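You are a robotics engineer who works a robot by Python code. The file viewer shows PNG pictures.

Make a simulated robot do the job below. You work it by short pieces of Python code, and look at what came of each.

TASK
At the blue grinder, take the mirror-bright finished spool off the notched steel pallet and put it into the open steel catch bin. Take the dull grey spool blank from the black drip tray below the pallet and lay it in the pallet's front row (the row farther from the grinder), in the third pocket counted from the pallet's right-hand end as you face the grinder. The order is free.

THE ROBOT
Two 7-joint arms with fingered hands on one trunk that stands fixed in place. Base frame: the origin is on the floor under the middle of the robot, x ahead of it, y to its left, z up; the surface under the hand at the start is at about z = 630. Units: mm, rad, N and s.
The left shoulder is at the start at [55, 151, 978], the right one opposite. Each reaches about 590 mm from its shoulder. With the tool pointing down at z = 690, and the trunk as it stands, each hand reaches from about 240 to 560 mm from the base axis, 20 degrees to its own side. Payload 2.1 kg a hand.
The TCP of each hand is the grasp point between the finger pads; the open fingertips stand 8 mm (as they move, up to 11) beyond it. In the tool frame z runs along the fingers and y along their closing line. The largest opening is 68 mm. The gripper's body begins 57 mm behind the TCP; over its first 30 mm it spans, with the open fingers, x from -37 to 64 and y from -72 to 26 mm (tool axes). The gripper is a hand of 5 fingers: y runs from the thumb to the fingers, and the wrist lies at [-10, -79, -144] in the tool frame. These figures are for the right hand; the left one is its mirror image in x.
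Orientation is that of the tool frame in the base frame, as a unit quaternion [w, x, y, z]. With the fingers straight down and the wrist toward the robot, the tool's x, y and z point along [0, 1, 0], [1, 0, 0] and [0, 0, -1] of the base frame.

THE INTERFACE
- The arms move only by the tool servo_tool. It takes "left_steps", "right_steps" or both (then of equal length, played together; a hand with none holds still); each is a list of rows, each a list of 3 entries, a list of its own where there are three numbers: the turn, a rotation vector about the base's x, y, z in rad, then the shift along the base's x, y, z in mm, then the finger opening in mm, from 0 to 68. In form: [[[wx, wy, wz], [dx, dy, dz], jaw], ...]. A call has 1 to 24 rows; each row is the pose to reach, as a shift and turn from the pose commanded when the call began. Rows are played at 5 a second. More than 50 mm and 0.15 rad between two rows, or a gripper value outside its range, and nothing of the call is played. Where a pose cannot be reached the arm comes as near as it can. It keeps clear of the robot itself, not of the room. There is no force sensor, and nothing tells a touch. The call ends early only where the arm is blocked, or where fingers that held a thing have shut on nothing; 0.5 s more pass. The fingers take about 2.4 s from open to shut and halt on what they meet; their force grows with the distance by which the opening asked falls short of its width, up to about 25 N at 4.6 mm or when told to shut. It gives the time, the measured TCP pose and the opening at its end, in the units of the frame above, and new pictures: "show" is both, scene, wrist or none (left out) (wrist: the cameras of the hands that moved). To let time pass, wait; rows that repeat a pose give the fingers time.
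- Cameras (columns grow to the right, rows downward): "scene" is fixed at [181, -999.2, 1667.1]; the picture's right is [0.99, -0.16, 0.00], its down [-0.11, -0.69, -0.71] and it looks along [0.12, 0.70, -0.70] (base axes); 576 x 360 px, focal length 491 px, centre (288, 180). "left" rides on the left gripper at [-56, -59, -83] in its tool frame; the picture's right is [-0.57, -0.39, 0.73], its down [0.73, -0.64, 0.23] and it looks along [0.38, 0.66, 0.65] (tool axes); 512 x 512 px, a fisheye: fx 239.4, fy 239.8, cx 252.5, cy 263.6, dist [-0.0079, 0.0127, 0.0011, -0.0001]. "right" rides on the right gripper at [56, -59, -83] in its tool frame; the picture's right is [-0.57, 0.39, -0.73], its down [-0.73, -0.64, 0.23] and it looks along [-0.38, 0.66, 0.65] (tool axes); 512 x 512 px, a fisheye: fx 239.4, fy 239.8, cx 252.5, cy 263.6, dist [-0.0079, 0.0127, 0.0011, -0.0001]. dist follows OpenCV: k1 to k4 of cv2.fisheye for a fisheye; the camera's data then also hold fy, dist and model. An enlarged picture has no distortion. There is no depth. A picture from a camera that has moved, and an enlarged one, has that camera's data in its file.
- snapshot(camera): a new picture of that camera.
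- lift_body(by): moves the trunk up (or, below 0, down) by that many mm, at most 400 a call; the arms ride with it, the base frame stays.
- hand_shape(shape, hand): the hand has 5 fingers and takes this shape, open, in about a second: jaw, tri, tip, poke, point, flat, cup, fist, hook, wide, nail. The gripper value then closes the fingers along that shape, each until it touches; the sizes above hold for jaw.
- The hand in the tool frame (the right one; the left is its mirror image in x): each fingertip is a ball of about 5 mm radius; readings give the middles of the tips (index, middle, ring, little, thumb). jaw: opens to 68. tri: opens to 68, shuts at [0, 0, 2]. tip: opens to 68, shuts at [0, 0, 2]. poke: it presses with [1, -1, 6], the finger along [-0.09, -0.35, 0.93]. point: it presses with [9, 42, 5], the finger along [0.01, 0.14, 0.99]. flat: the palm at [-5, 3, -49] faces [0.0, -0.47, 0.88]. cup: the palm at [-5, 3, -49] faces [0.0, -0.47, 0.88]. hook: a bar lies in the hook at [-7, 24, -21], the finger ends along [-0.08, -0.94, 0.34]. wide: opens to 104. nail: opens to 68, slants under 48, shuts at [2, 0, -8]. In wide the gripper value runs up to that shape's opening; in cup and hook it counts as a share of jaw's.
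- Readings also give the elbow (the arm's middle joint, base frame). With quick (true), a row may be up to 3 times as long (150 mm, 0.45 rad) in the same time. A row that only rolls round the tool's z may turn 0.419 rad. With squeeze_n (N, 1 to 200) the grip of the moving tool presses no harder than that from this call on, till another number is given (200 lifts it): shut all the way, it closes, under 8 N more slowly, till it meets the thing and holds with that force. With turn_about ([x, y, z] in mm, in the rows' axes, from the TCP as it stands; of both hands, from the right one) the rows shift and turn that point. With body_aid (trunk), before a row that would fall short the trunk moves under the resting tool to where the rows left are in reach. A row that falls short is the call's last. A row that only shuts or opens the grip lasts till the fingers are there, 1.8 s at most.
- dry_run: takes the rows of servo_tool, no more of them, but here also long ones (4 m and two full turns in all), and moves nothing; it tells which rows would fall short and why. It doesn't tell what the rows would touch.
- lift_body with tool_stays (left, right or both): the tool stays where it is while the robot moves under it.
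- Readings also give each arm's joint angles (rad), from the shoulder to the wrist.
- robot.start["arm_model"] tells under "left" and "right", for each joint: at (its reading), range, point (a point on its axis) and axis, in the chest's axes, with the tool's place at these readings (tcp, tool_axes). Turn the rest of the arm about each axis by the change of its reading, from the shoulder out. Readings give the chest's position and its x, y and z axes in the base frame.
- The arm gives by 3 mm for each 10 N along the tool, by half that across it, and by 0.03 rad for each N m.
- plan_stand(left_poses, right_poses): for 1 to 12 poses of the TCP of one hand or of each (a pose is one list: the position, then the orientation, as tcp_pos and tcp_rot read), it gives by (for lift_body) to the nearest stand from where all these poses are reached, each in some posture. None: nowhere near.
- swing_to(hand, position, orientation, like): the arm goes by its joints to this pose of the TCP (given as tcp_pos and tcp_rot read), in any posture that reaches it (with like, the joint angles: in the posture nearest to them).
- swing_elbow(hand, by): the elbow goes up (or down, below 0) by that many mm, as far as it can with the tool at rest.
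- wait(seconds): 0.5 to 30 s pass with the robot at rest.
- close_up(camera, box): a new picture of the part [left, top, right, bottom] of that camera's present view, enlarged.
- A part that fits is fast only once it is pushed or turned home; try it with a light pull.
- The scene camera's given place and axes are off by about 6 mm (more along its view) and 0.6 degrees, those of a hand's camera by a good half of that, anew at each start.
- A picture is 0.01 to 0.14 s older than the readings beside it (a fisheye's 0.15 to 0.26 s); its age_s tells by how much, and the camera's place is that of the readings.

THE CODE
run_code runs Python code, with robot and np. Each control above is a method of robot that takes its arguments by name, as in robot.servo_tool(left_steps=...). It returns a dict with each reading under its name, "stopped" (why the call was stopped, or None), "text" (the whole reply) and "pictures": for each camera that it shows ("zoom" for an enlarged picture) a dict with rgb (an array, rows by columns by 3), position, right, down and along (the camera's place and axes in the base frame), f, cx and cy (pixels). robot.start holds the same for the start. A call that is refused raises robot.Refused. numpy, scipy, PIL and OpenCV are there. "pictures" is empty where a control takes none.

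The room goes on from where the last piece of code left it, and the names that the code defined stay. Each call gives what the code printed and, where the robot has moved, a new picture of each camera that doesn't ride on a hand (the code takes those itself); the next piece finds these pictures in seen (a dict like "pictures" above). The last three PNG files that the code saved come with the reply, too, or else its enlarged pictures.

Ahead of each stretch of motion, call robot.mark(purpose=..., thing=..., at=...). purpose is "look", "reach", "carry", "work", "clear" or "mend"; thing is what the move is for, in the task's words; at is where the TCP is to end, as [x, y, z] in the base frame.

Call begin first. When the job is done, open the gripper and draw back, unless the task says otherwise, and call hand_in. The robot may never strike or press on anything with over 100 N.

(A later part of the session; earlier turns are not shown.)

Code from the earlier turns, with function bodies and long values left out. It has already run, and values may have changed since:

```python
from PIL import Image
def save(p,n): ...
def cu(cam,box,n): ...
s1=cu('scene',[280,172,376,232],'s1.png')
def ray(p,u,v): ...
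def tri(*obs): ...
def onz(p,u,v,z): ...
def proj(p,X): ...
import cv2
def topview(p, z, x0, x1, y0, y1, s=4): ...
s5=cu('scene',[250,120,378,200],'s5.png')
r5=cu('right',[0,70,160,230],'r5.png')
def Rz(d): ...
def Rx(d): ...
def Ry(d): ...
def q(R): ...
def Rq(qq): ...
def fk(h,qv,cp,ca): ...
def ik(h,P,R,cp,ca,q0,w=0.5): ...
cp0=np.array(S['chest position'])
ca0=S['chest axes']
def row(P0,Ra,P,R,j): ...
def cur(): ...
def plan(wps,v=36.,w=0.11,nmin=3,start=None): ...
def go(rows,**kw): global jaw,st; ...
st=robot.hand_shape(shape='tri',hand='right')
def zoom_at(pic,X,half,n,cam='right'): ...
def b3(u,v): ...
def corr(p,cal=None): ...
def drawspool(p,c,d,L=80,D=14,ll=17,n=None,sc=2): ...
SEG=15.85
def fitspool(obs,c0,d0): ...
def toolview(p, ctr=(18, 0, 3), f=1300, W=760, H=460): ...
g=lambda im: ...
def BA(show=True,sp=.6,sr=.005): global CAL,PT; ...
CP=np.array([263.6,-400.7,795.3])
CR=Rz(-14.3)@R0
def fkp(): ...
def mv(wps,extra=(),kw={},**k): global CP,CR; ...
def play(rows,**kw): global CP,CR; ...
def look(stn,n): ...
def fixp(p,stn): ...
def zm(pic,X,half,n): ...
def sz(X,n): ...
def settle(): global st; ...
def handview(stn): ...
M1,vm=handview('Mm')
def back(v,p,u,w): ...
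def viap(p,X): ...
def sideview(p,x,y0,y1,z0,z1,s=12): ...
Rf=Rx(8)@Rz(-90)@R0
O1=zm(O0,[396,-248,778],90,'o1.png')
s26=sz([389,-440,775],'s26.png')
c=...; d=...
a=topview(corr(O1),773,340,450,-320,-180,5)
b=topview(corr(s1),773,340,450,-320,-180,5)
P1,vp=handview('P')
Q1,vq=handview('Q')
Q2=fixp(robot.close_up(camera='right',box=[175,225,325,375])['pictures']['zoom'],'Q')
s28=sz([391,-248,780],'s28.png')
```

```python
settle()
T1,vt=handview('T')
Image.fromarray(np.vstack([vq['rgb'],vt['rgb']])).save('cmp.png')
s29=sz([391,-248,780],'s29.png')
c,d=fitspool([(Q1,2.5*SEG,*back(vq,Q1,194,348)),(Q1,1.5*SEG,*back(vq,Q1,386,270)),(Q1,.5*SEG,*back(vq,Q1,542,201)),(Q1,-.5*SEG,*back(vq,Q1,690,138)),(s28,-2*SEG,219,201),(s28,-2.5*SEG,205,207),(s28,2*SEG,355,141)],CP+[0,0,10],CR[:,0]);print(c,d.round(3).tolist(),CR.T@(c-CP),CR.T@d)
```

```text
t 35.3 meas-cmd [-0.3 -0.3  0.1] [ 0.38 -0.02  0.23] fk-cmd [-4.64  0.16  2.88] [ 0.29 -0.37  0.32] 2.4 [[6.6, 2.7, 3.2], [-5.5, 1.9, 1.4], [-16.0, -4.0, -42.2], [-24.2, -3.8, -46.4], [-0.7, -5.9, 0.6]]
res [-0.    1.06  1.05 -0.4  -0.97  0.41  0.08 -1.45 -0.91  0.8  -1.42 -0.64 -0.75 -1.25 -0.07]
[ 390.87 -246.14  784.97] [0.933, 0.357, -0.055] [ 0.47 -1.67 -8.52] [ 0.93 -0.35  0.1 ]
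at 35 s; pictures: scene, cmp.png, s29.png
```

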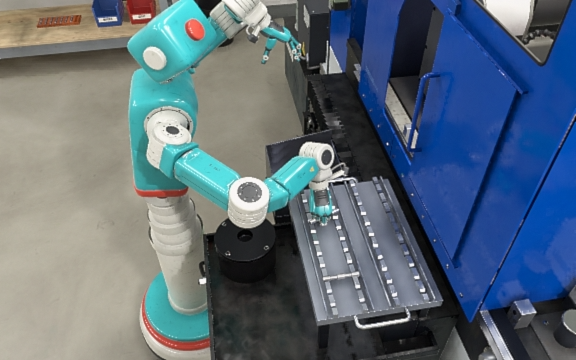

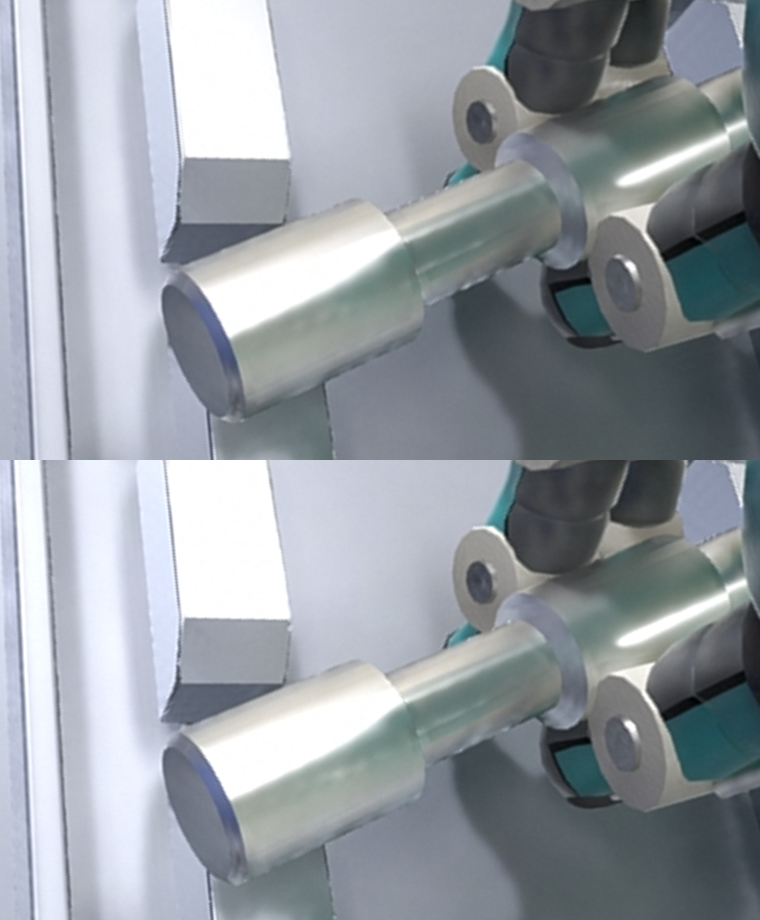

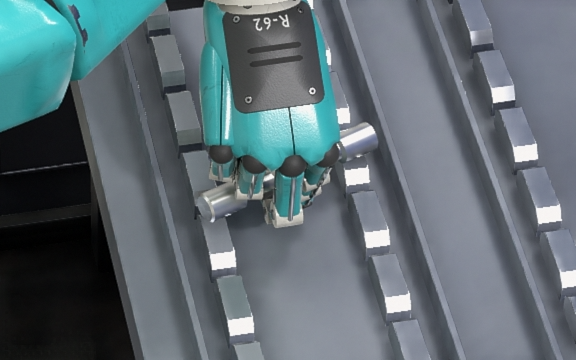

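```python
for nm,ob in [('rim near right',[(s5,109,301),(r5,214,441)]),('rim far right',[(s5,427,260),(r5,385,394)]),('rim far left',[(s5,365,88),(r5,273,260)]),('floor far left',[(s5,353,220),(r5,270,338)])]:
    print(nm,tri(*[(corr(p),u,v) for p,u,v in ob]))
print(onz(corr(r5),113,350,638),onz(corr(s5),104,252,638))
hull=np.array([(68,-72,-98),(66,-52,-83),(-40,25,-50),(-40,-60,-110),(15,46,-15),(-15,46,-15),(-32,35,-40),(-42,-95,-115),(22,-95,-115),(42,-20,-5),(-42,18,-12),(0,-45,-30)],float)
for yaw in (0,-20,-35,-50):
    Rt=Rz(yaw+90)@Rf;h=hull@Rt.T;lo,hi=h.min(0),h.max(0)
    ctr=np.array([389,-17.5])-(lo+hi)[:2]/2;print(yaw,'size',(hi-lo)[:2],'tcp',ctr,'margin',(np.array([190,160])-(hi-lo)[:2])/2,'wrist',Rt@[-10,-79,-144])
    seq=[([390.4,-246.6,797],Rf),([395,-150,800],Rz((yaw+90)/2)@Rf),([*ctr,800],Rt),([*ctr,720],Rt),([*ctr,640],Rt)]
    print(robot.dry_run(right_steps=[row(CP,CR,P,R,0) for P,R in seq])['text'].split('\n')[0])
```

```text
rim near right (array([293.5, -96.9, 754.4]), [0.4, 0.4])
rim far right (array([483.4, -98.3, 753.9]), [0.2, 0.2])
rim far left (array([486.2,  67. , 749.9]), [0.1, 0.1])
floor far left (array([482.6,  64.1, 634.9]), [0.9, 0.9])
[330.3  62.1 638. ] [311.2  62.7 638. ]
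0 size [125.71 110.  ] tcp [404.22 -30.5 ] margin [32.14 25.  ] wrist [-58.19 -10.   153.59]
every row is in reach
-20 size [137.62 132.06] tcp [407.91 -35.09] margin [26.19 13.97] wrist [-58.1   10.51 153.59]
every row is in reach
-35 size [135.67 139.73] tcp [409.21 -36.41] margin [27.17 10.13] wrist [-53.4   25.19 153.59]
every row is in reach
-50 size [124.47 139.26] tcp [409.12 -35.75] margin [32.77 10.37] wrist [-45.06  38.15 153.59]
every row is in reach
at 35 s; pictures: scene
```

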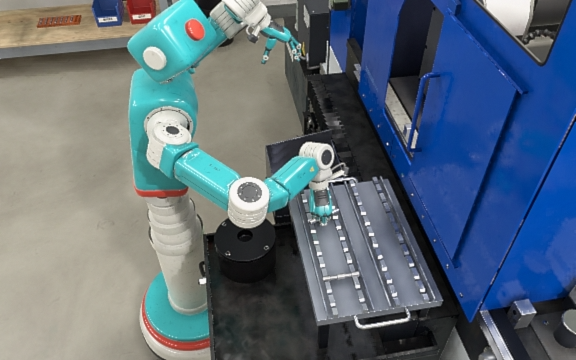

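```python
robot.mark(purpose='carry',thing='mirror-bright finished spool',at=[410,-29,644])
Rbin=Rz(90)@Rf
o=mv([([390.6,-243,796],Rz(3)@Rf,0),([398,-140,801],Rz(45)@Rf,0),([408,-40,792],Rz(85)@Rf,0),([410,-29,760],Rbin,0)],v=20,w=0.1,extra=[0])
U1,vu=handview('U')
Image.fromarray(np.vstack([vt['rgb'],vu['rgb']])).save('cmp.png')
U0=look('U','u0.png');Image.fromarray(g(U0['rgb'])).resize((1024,1024),Image.BICUBIC).save('u0.png')
s30=cu('scene',[190,70,414,210],'s30.png');s30['stn']='S'
```

```text
stopped None
time_s: 40.4
right_tcp_pos: [410.9, -31.3, 759.7]
right_tcp_rot: [-0.053, 0.706, 0.704, -0.053]
right_grip_width: 1.9
right_shape: tri
right_fingertips: [[7.0, 2.4, 2.8], [-6.2, 0.5, -0.1], [-15.4, -3.1, -43.3], [-24.6, -4.1, -46.6], [1.4, -7.3, 0.8]]
right_joint angles: [1.501, 0.436, -1.55, 1.66, 0.881, -1.361, 1.293]
right_elbow: [257.5, -216.2, 932.1]
right joints allow a turn about the tool's z of: [1.396, -1.745]
trunk travel left (down, up): [-220.0, 684.0]
chest position: [39.3, -0.5, 980.1]
chest axes: [[0.9872, 0.0001, -0.1597], [0.0, 1.0, 0.0005], [0.1597, -0.0005, 0.9872]]
rows 21 cmd [410. -29. 760.] meas-cmd [ 0.9 -2.3 -0.3] [-0.01  0.6  -0.16] fk-cmd [-3.35 -1.25  0.97] [-0.09  0.38 -0.04]
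s30.png (360, 576, 3) {'position': array([ 181. , -999.2, 1667.1]), 'right': array([ 0.99, -0.16,  0.  ]), 'down': array([-0.11, -0.69, -0.71]), 'along': array([ 0.12,  0.7 , -0.7 ]), 'f': 1262.3, 'cx': 252.0, 'cy': 282.9, 'age_s': 0.07}
at 40 s; pictures: scene, cmp.png, u0.png, s30.png
```

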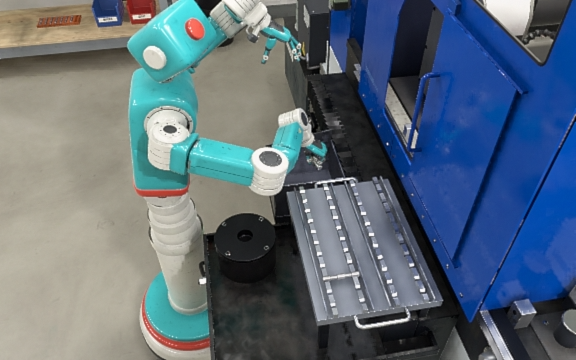

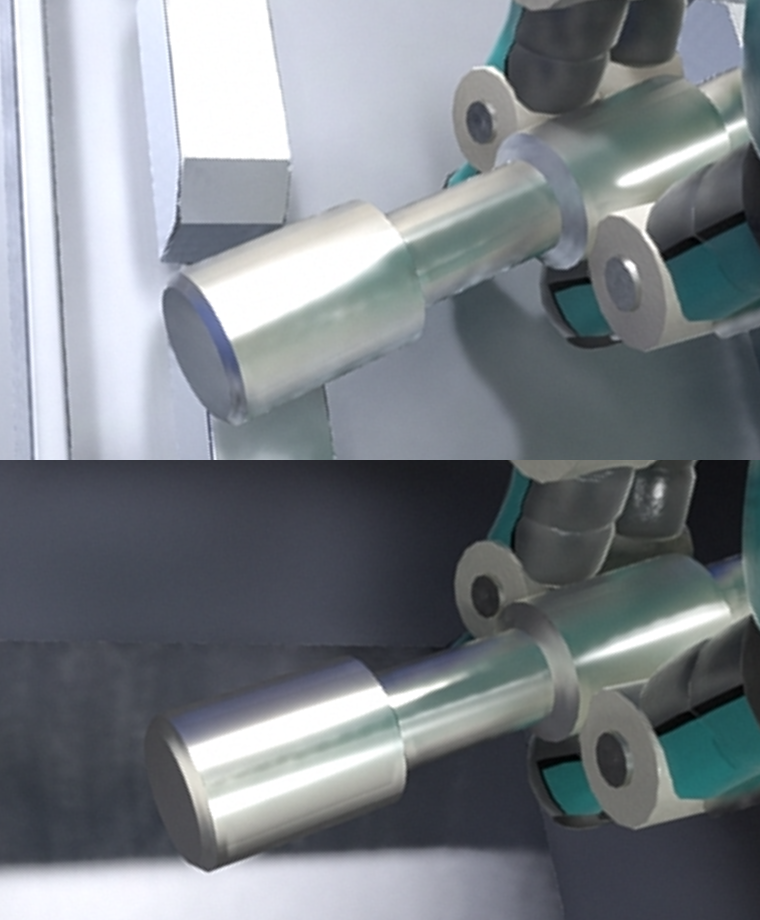

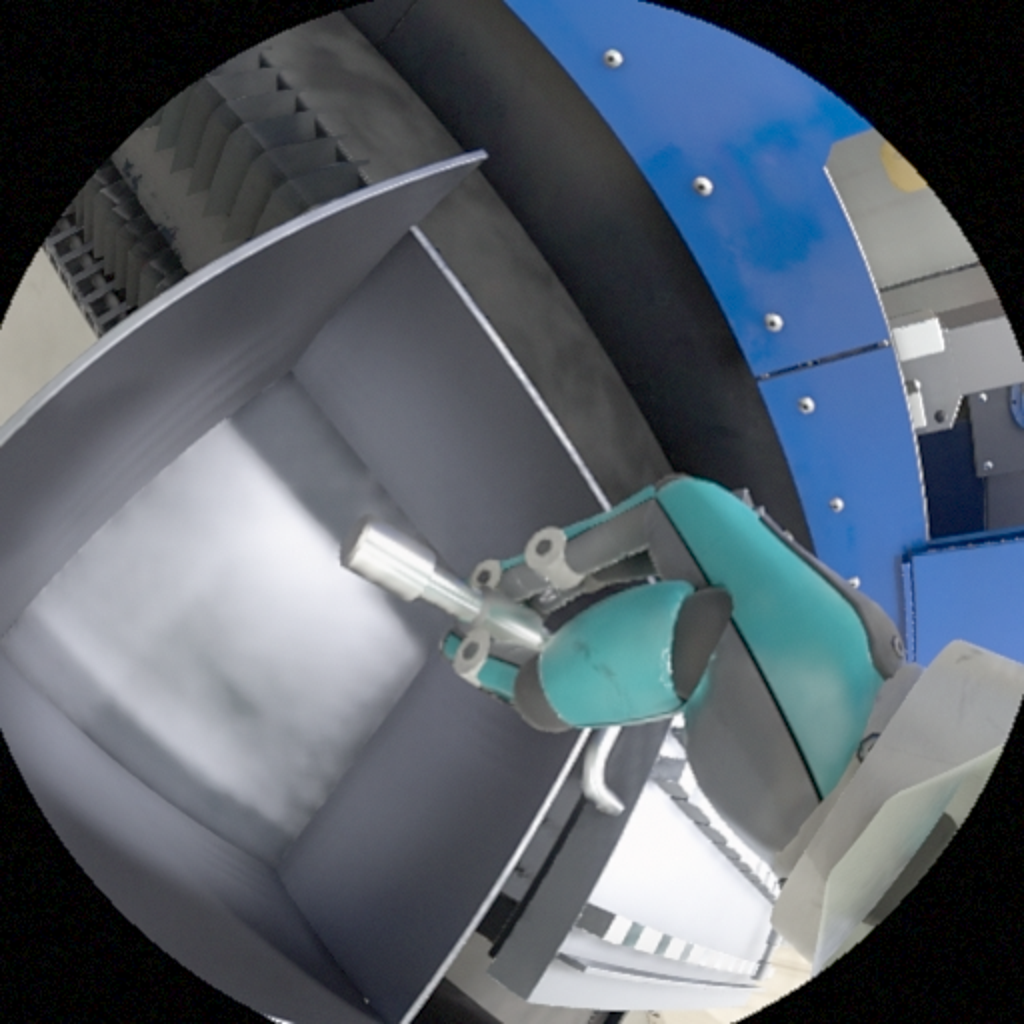

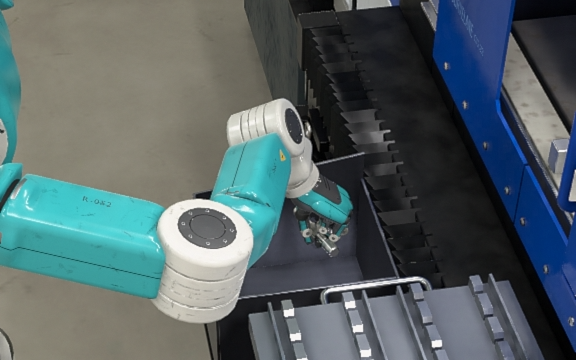

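```python
U0['position']=U0['position']+[0.5,-1.8,0]
cU=corr(U0)
print(tri((cU,146,186),(corr(s5),353,220)),tri((cU,146,186),(corr(r5),270,338)),tri((cU,146,186),(corr(s5),353,220),(corr(r5),270,338)))
print('rim',tri((cU,207,114),(corr(s5),365,88),(corr(r5),273,260)))
for z in (632,636,640): print(onz(cU,138,435,z),onz(cU,146,186,z))
im=cv2.resize(g(U0['rgb']),None,fx=2,fy=2,interpolation=cv2.INTER_CUBIC)
cs=np.array([[294.5,-96.5],[483,-96.5],[483,63.5],[294.5,63.5],[294.5,-96.5]])
for z,col in ((635,(255,0,0)),(753,(0,255,0))):
    for a_,b_ in zip(cs[:-1],cs[1:]):
        for t in np.linspace(0,1,20):
            u=proj(cU,[*(a_+t*(b_-a_)),z])*2;cv2.circle(im,(int(u[0]),int(u[1])),2,col,-1)
Image.fromarray(im).save('u0.png')
qq=np.array(st['right_joint angles'])
for z in np.linspace(760,643,8):
    qq,e=ik('right',np.array([410,-27,z]),Rbin,cp0,ca0,qq)
pts=fk('right',qq,cp0,ca0)[2];print(qq,pts[3],pts[4],pts[5])
```

```text
(array([481.9,  63.7, 635.4]), [1.2, 1.2]) (array([481.5,  63.4, 634.5]), [0.4, 0.4]) (array([481.9,  63.6, 635.1]), [1.1, 1.4, 0.4])
rim (array([485.3,  65.6, 750.4]), [1.5, 0.8, 0.8])
[294.2 -96.4 632. ] [482.4  63.8 632. ]
[295.5 -94.1 636. ] [480.2  63.2 636. ]
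[296.7 -91.9 640. ] [478.   62.5 640. ]
[ 1.24  0.3  -1.68  1.29  0.65 -1.04  1.32] [ 244.89 -191.27  874.53] [ 292.04 -151.16  843.31] [351.53 -36.77 796.52]
at 40 s; pictures: u0.png
```

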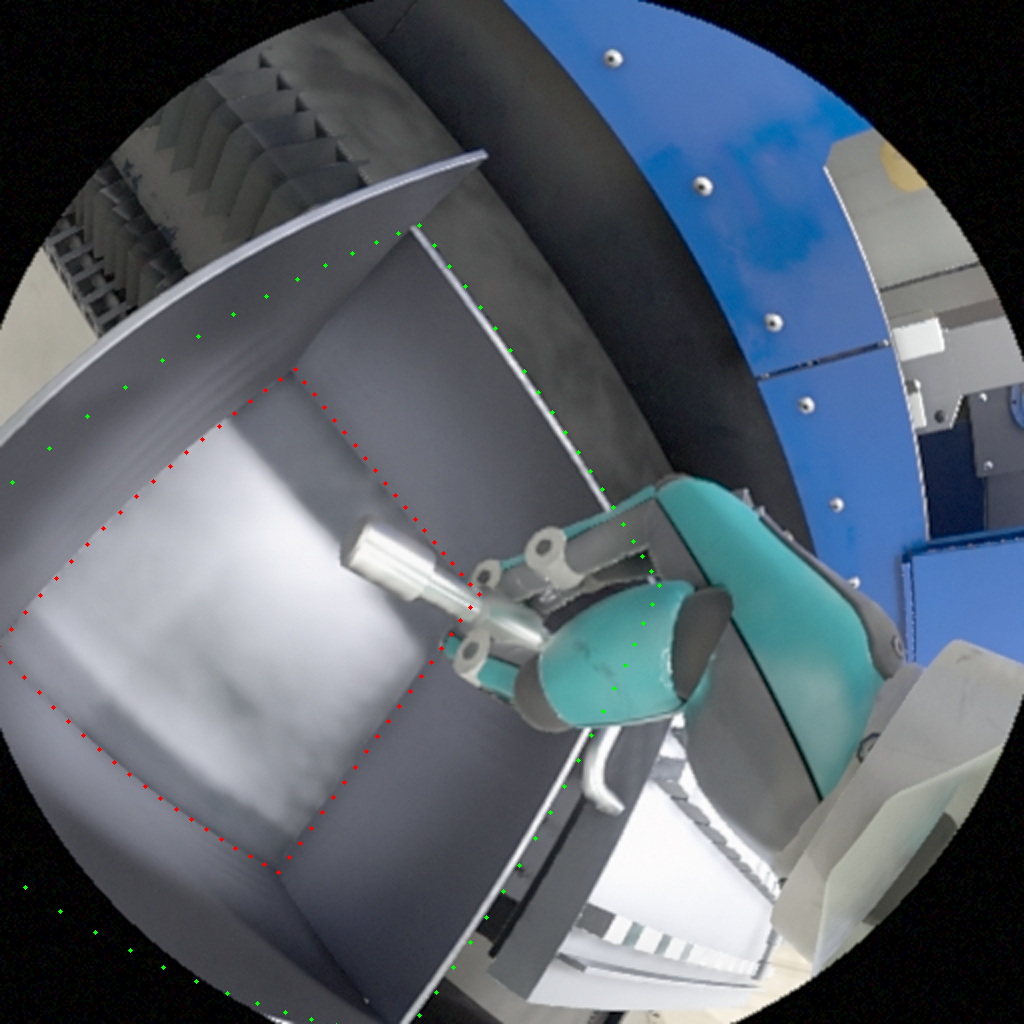

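```python
robot.mark(purpose='carry',thing='mirror-bright finished spool',at=[410,-28,643.5])
o=mv([([410,-28,643.5],Rbin,0)],v=20)
V0=look('V','v0.png');Image.fromarray(g(V0['rgb'])).resize((1024,1024),Image.BICUBIC).save('v0.png')
s31=cu('scene',[220,100,380,200],'s31.png')
```

```text
stopped None
time_s: 42.5
right_tcp_pos: [410.0, -26.9, 644.5]
right_tcp_rot: [-0.053, 0.706, 0.704, -0.053]
right_grip_width: 2.5
right_shape: tri
right_fingertips: [[6.4, 2.3, 2.8], [-6.2, 0.5, -0.1], [-15.4, -3.1, -43.3], [-24.6, -4.1, -46.6], [-0.4, -7.7, 0.9]]
right_joint angles: [1.223, 0.312, -1.639, 1.321, 0.634, -1.066, 1.306]
right_elbow: [243.5, -197.2, 874.0]
right joints allow a turn about the tool's z of: [1.047, -0.698]
trunk travel left (down, up): [-220.0, 684.0]
chest position: [39.2, -0.4, 980.1]
chest axes: [[0.9872, 0.0001, -0.1596], [0.0, 1.0, 0.0004], [0.1596, -0.0004, 0.9872]]
rows 8 cmd [410.  -28.  643.5] meas-cmd [0.  1.1 1. ] [-0.01  0.6  -0.16] fk-cmd [-2.99 -0.04  1.23] [-0.01  0.32 -0.08]
s31.png (360, 576, 3) {'position': array([ 181. , -999.2, 1667.1]), 'right': array([ 0.99, -0.16,  0.  ]), 'down': array([-0.11, -0.69, -0.71]), 'along': array([ 0.12,  0.7 , -0.7 ]), 'f': 1767.3, 'cx': 244.8, 'cy': 288.0, 'age_s': 0.097}
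at 42 s; pictures: scene, v0.png, s31.png
```

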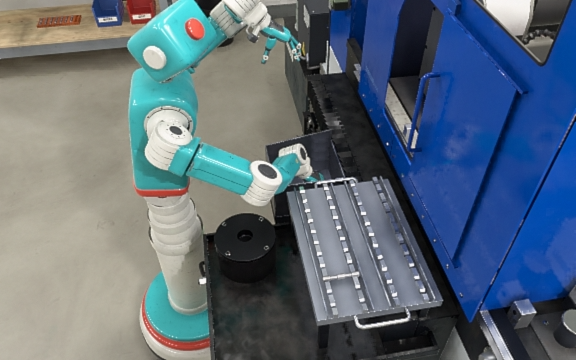

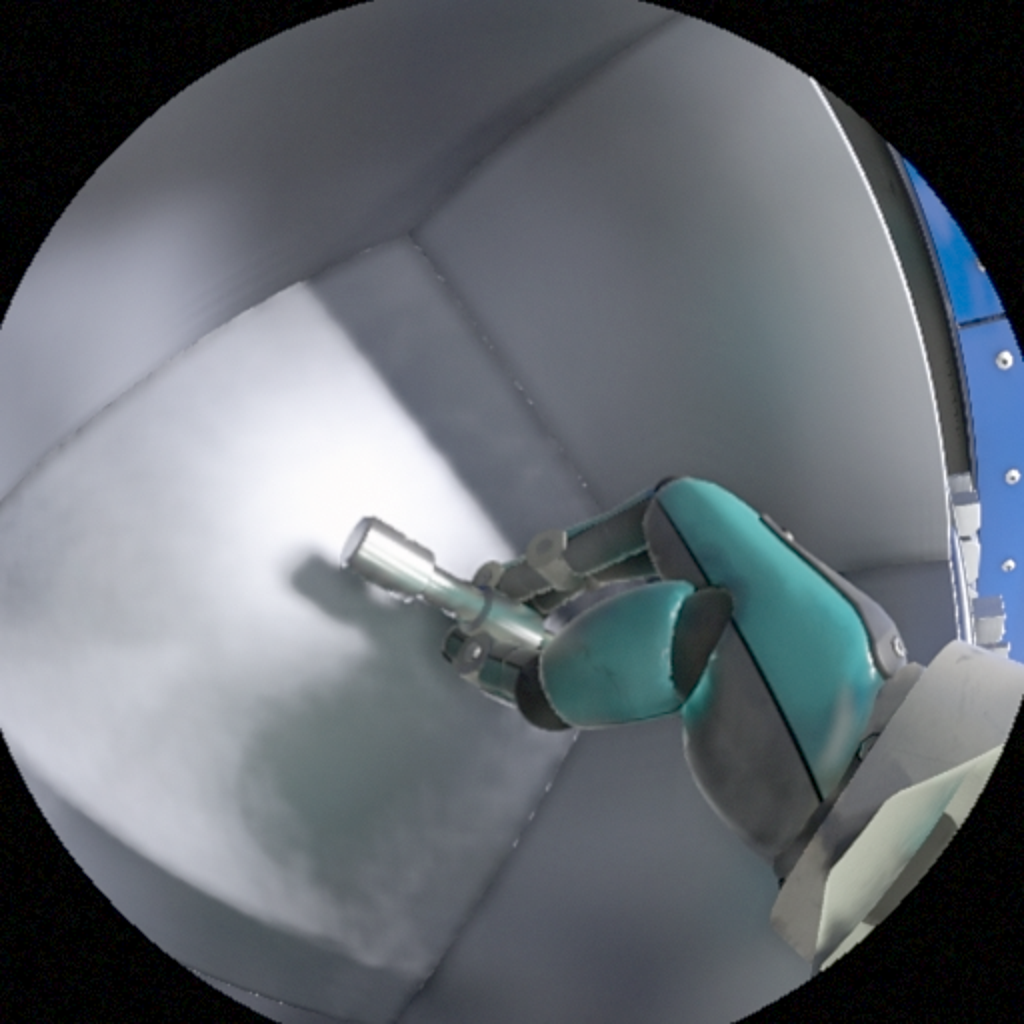

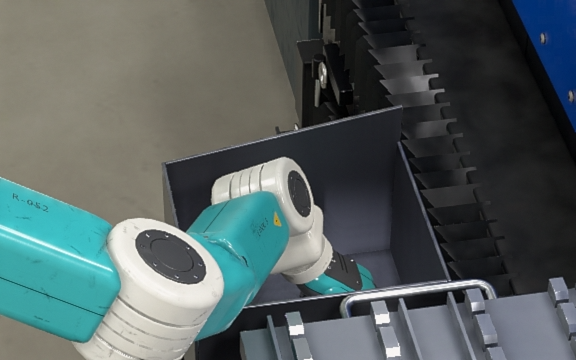

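```python
X,e=tri((corr(V0),206,117),(cU,146,186),(corr(s5),353,220));print(X,e)
dz=float(np.clip(X[2]+9-644.0,-3,0));print(dz)
robot.mark(purpose='clear',thing='mirror-bright finished spool',at=[385,-60,815])
o=play([[[0,0,0],[0,0,dz],0.],[[0,0,0],[0,0,dz],30.]])
W0=look('W','w0.png');Image.fromarray(g(W0['rgb'])).resize((1024,1024),Image.BICUBIC).save('w0.png')
```

```text
[482.4  65.1 633. ] [1.2, 1.5, 1.7]
-2.0
stopped None
time_s: 44.1
right_tcp_pos: [411.4, -26.5, 643.5]
right_tcp_rot: [-0.051, 0.706, 0.705, -0.051]
right_grip_width: 33.1
right_shape: tri
right_fingertips: [[5.5, 25.3, 0.8], [-5.0, 19.0, 2.2], [-16.1, -4.5, -36.6], [-24.0, -5.3, -41.3], [0.2, -20.8, 2.1]]
right_joint angles: [1.222, 0.309, -1.639, 1.311, 0.632, -1.061, 1.304]
right_elbow: [241.5, -197.1, 872.0]
right joints allow a turn about the tool's z of: [1.047, -0.698]
trunk travel left (down, up): [-220.0, 684.0]
chest position: [39.6, -0.6, 981.0]
chest axes: [[0.9873, 0.0, -0.1589], [0.0, 1.0, 0.0004], [0.1589, -0.0004, 0.9873]]
rows 2 cmd [410.  -28.  641.5] meas-cmd [1.4 1.5 2. ] [-0.01  0.27 -0.08] fk-cmd [-1.65 -0.56  2.54] [-0.07  0.17 -0.15]
at 44 s; pictures: scene, w0.png
```

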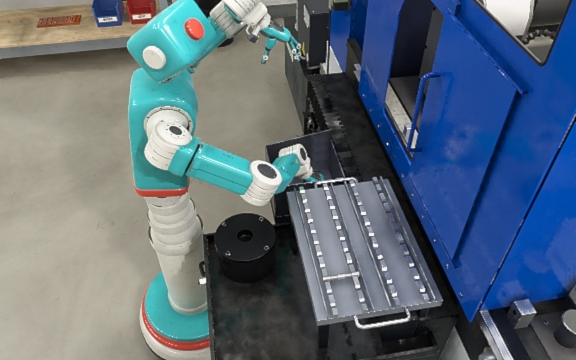

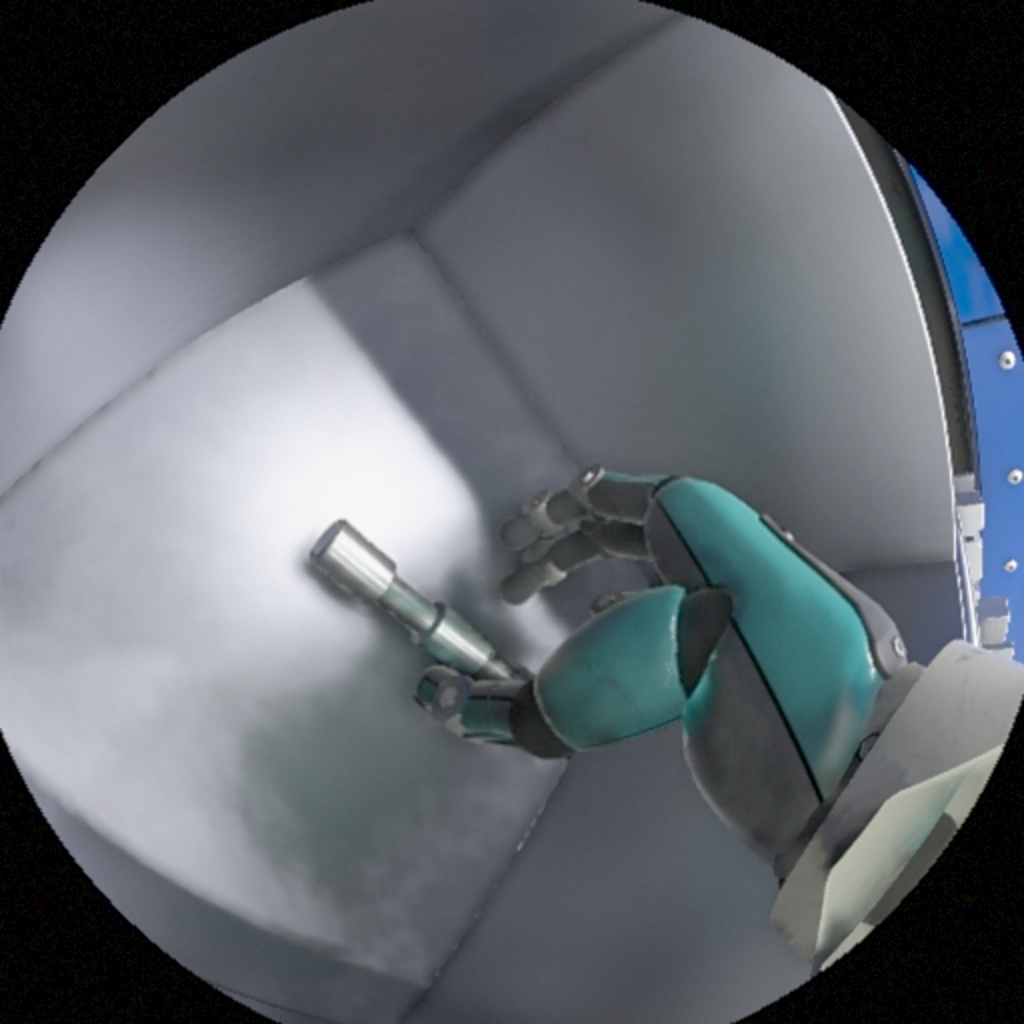

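```python
robot.mark(purpose='clear',thing='mirror-bright finished spool',at=[380,-70,825])
o=mv([([410,-28,700],Rbin,38),([408,-30,775],Rbin,54),([380,-70,825],Rbin,68)],v=26)
X0=look('X','x0.png')
X1=zm(X0,[400,-28,640],70,'x1.png')
f1=cu('scene',[288,255,408,330],'f1.png')
lf=robot.close_up(camera='left',box=[305,205,475,375])['pictures']['zoom']
f2=sz([389,-440,775],'f2.png');print('blank picture change',cv2.phaseCorrelate(f2['rgb'][70:160,150:400,1].astype('f4'),s26['rgb'][70:160,150:400,1].astype('f4')))
save(X0,'x0.png');save(X1,'x1.png');save(f1,'f1.png')
```

```text
stopped None
time_s: 46.6
right_tcp_pos: [379.3, -71.8, 826.0]
right_tcp_rot: [-0.052, 0.706, 0.705, -0.051]
right_grip_width: 64.0
right_shape: tri
right_fingertips: [[6.7, 37.4, 3.2], [-6.2, 38.6, 2.5], [-16.2, -4.6, -35.9], [-24.0, -5.3, -41.3], [0.1, -39.3, 1.3]]
right_joint angles: [1.625, 0.672, -1.433, 1.981, 1.042, -1.529, 1.288]
right_elbow: [240.7, -264.6, 963.3]
right joints allow a turn about the tool's z of: [2.269, -2.443]
trunk travel left (down, up): [-220.0, 684.0]
chest position: [40.1, -0.8, 980.2]
chest axes: [[0.9871, 0.0002, -0.16], [0.0, 1.0, 0.0009], [0.16, -0.0009, 0.9871]]
rows 10 cmd [380. -70. 825.] meas-cmd [-0.7 -1.8  1. ] [ 0.08  0.35 -0.09] fk-cmd [-3.15 -1.1   2.58] [ 0.07  0.03 -0.04]
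f1.png (360, 576, 3) {'position': array([ 181. , -999.2, 1667.1]), 'right': array([ 0.99, -0.16,  0.  ]), 'down': array([-0.11, -0.69, -0.71]), 'along': array([ 0.12,  0.7 , -0.7 ]), 'f': 2356.3, 'cx': 0.0, 'cy': -360.0, 'age_s': 0.097}
blank picture change ((-0.001998286359665258, 0.0011395830619704839), 0.9802705168830024)
at 47 s; pictures: scene, x0.png, x1.png, f1.png
```

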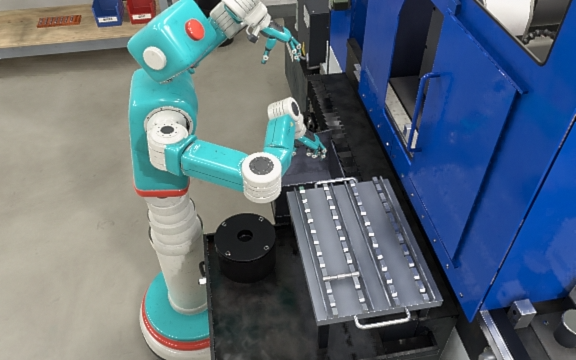

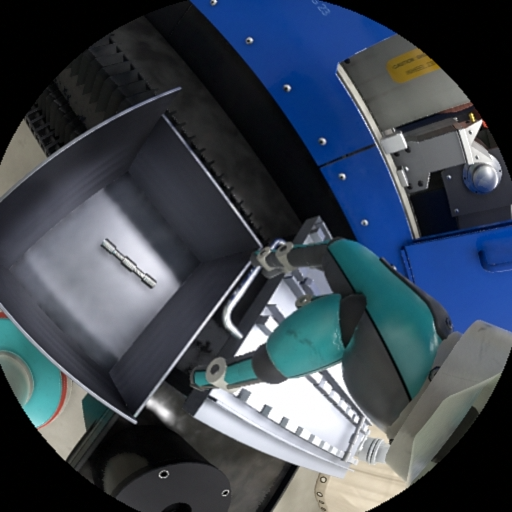

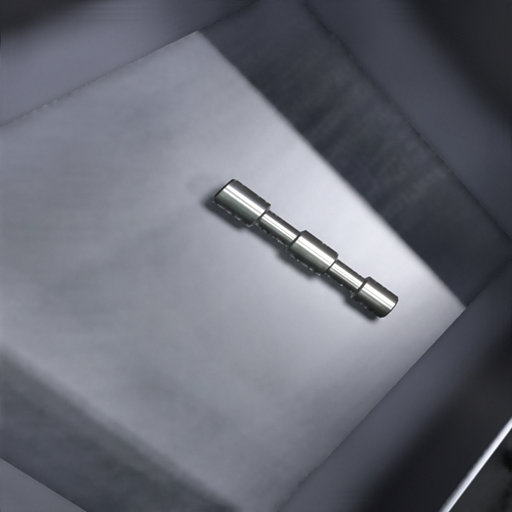

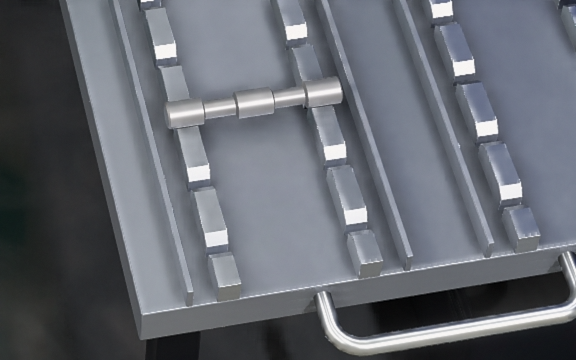

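Request:
hand_in()

```text
Handed in.
```

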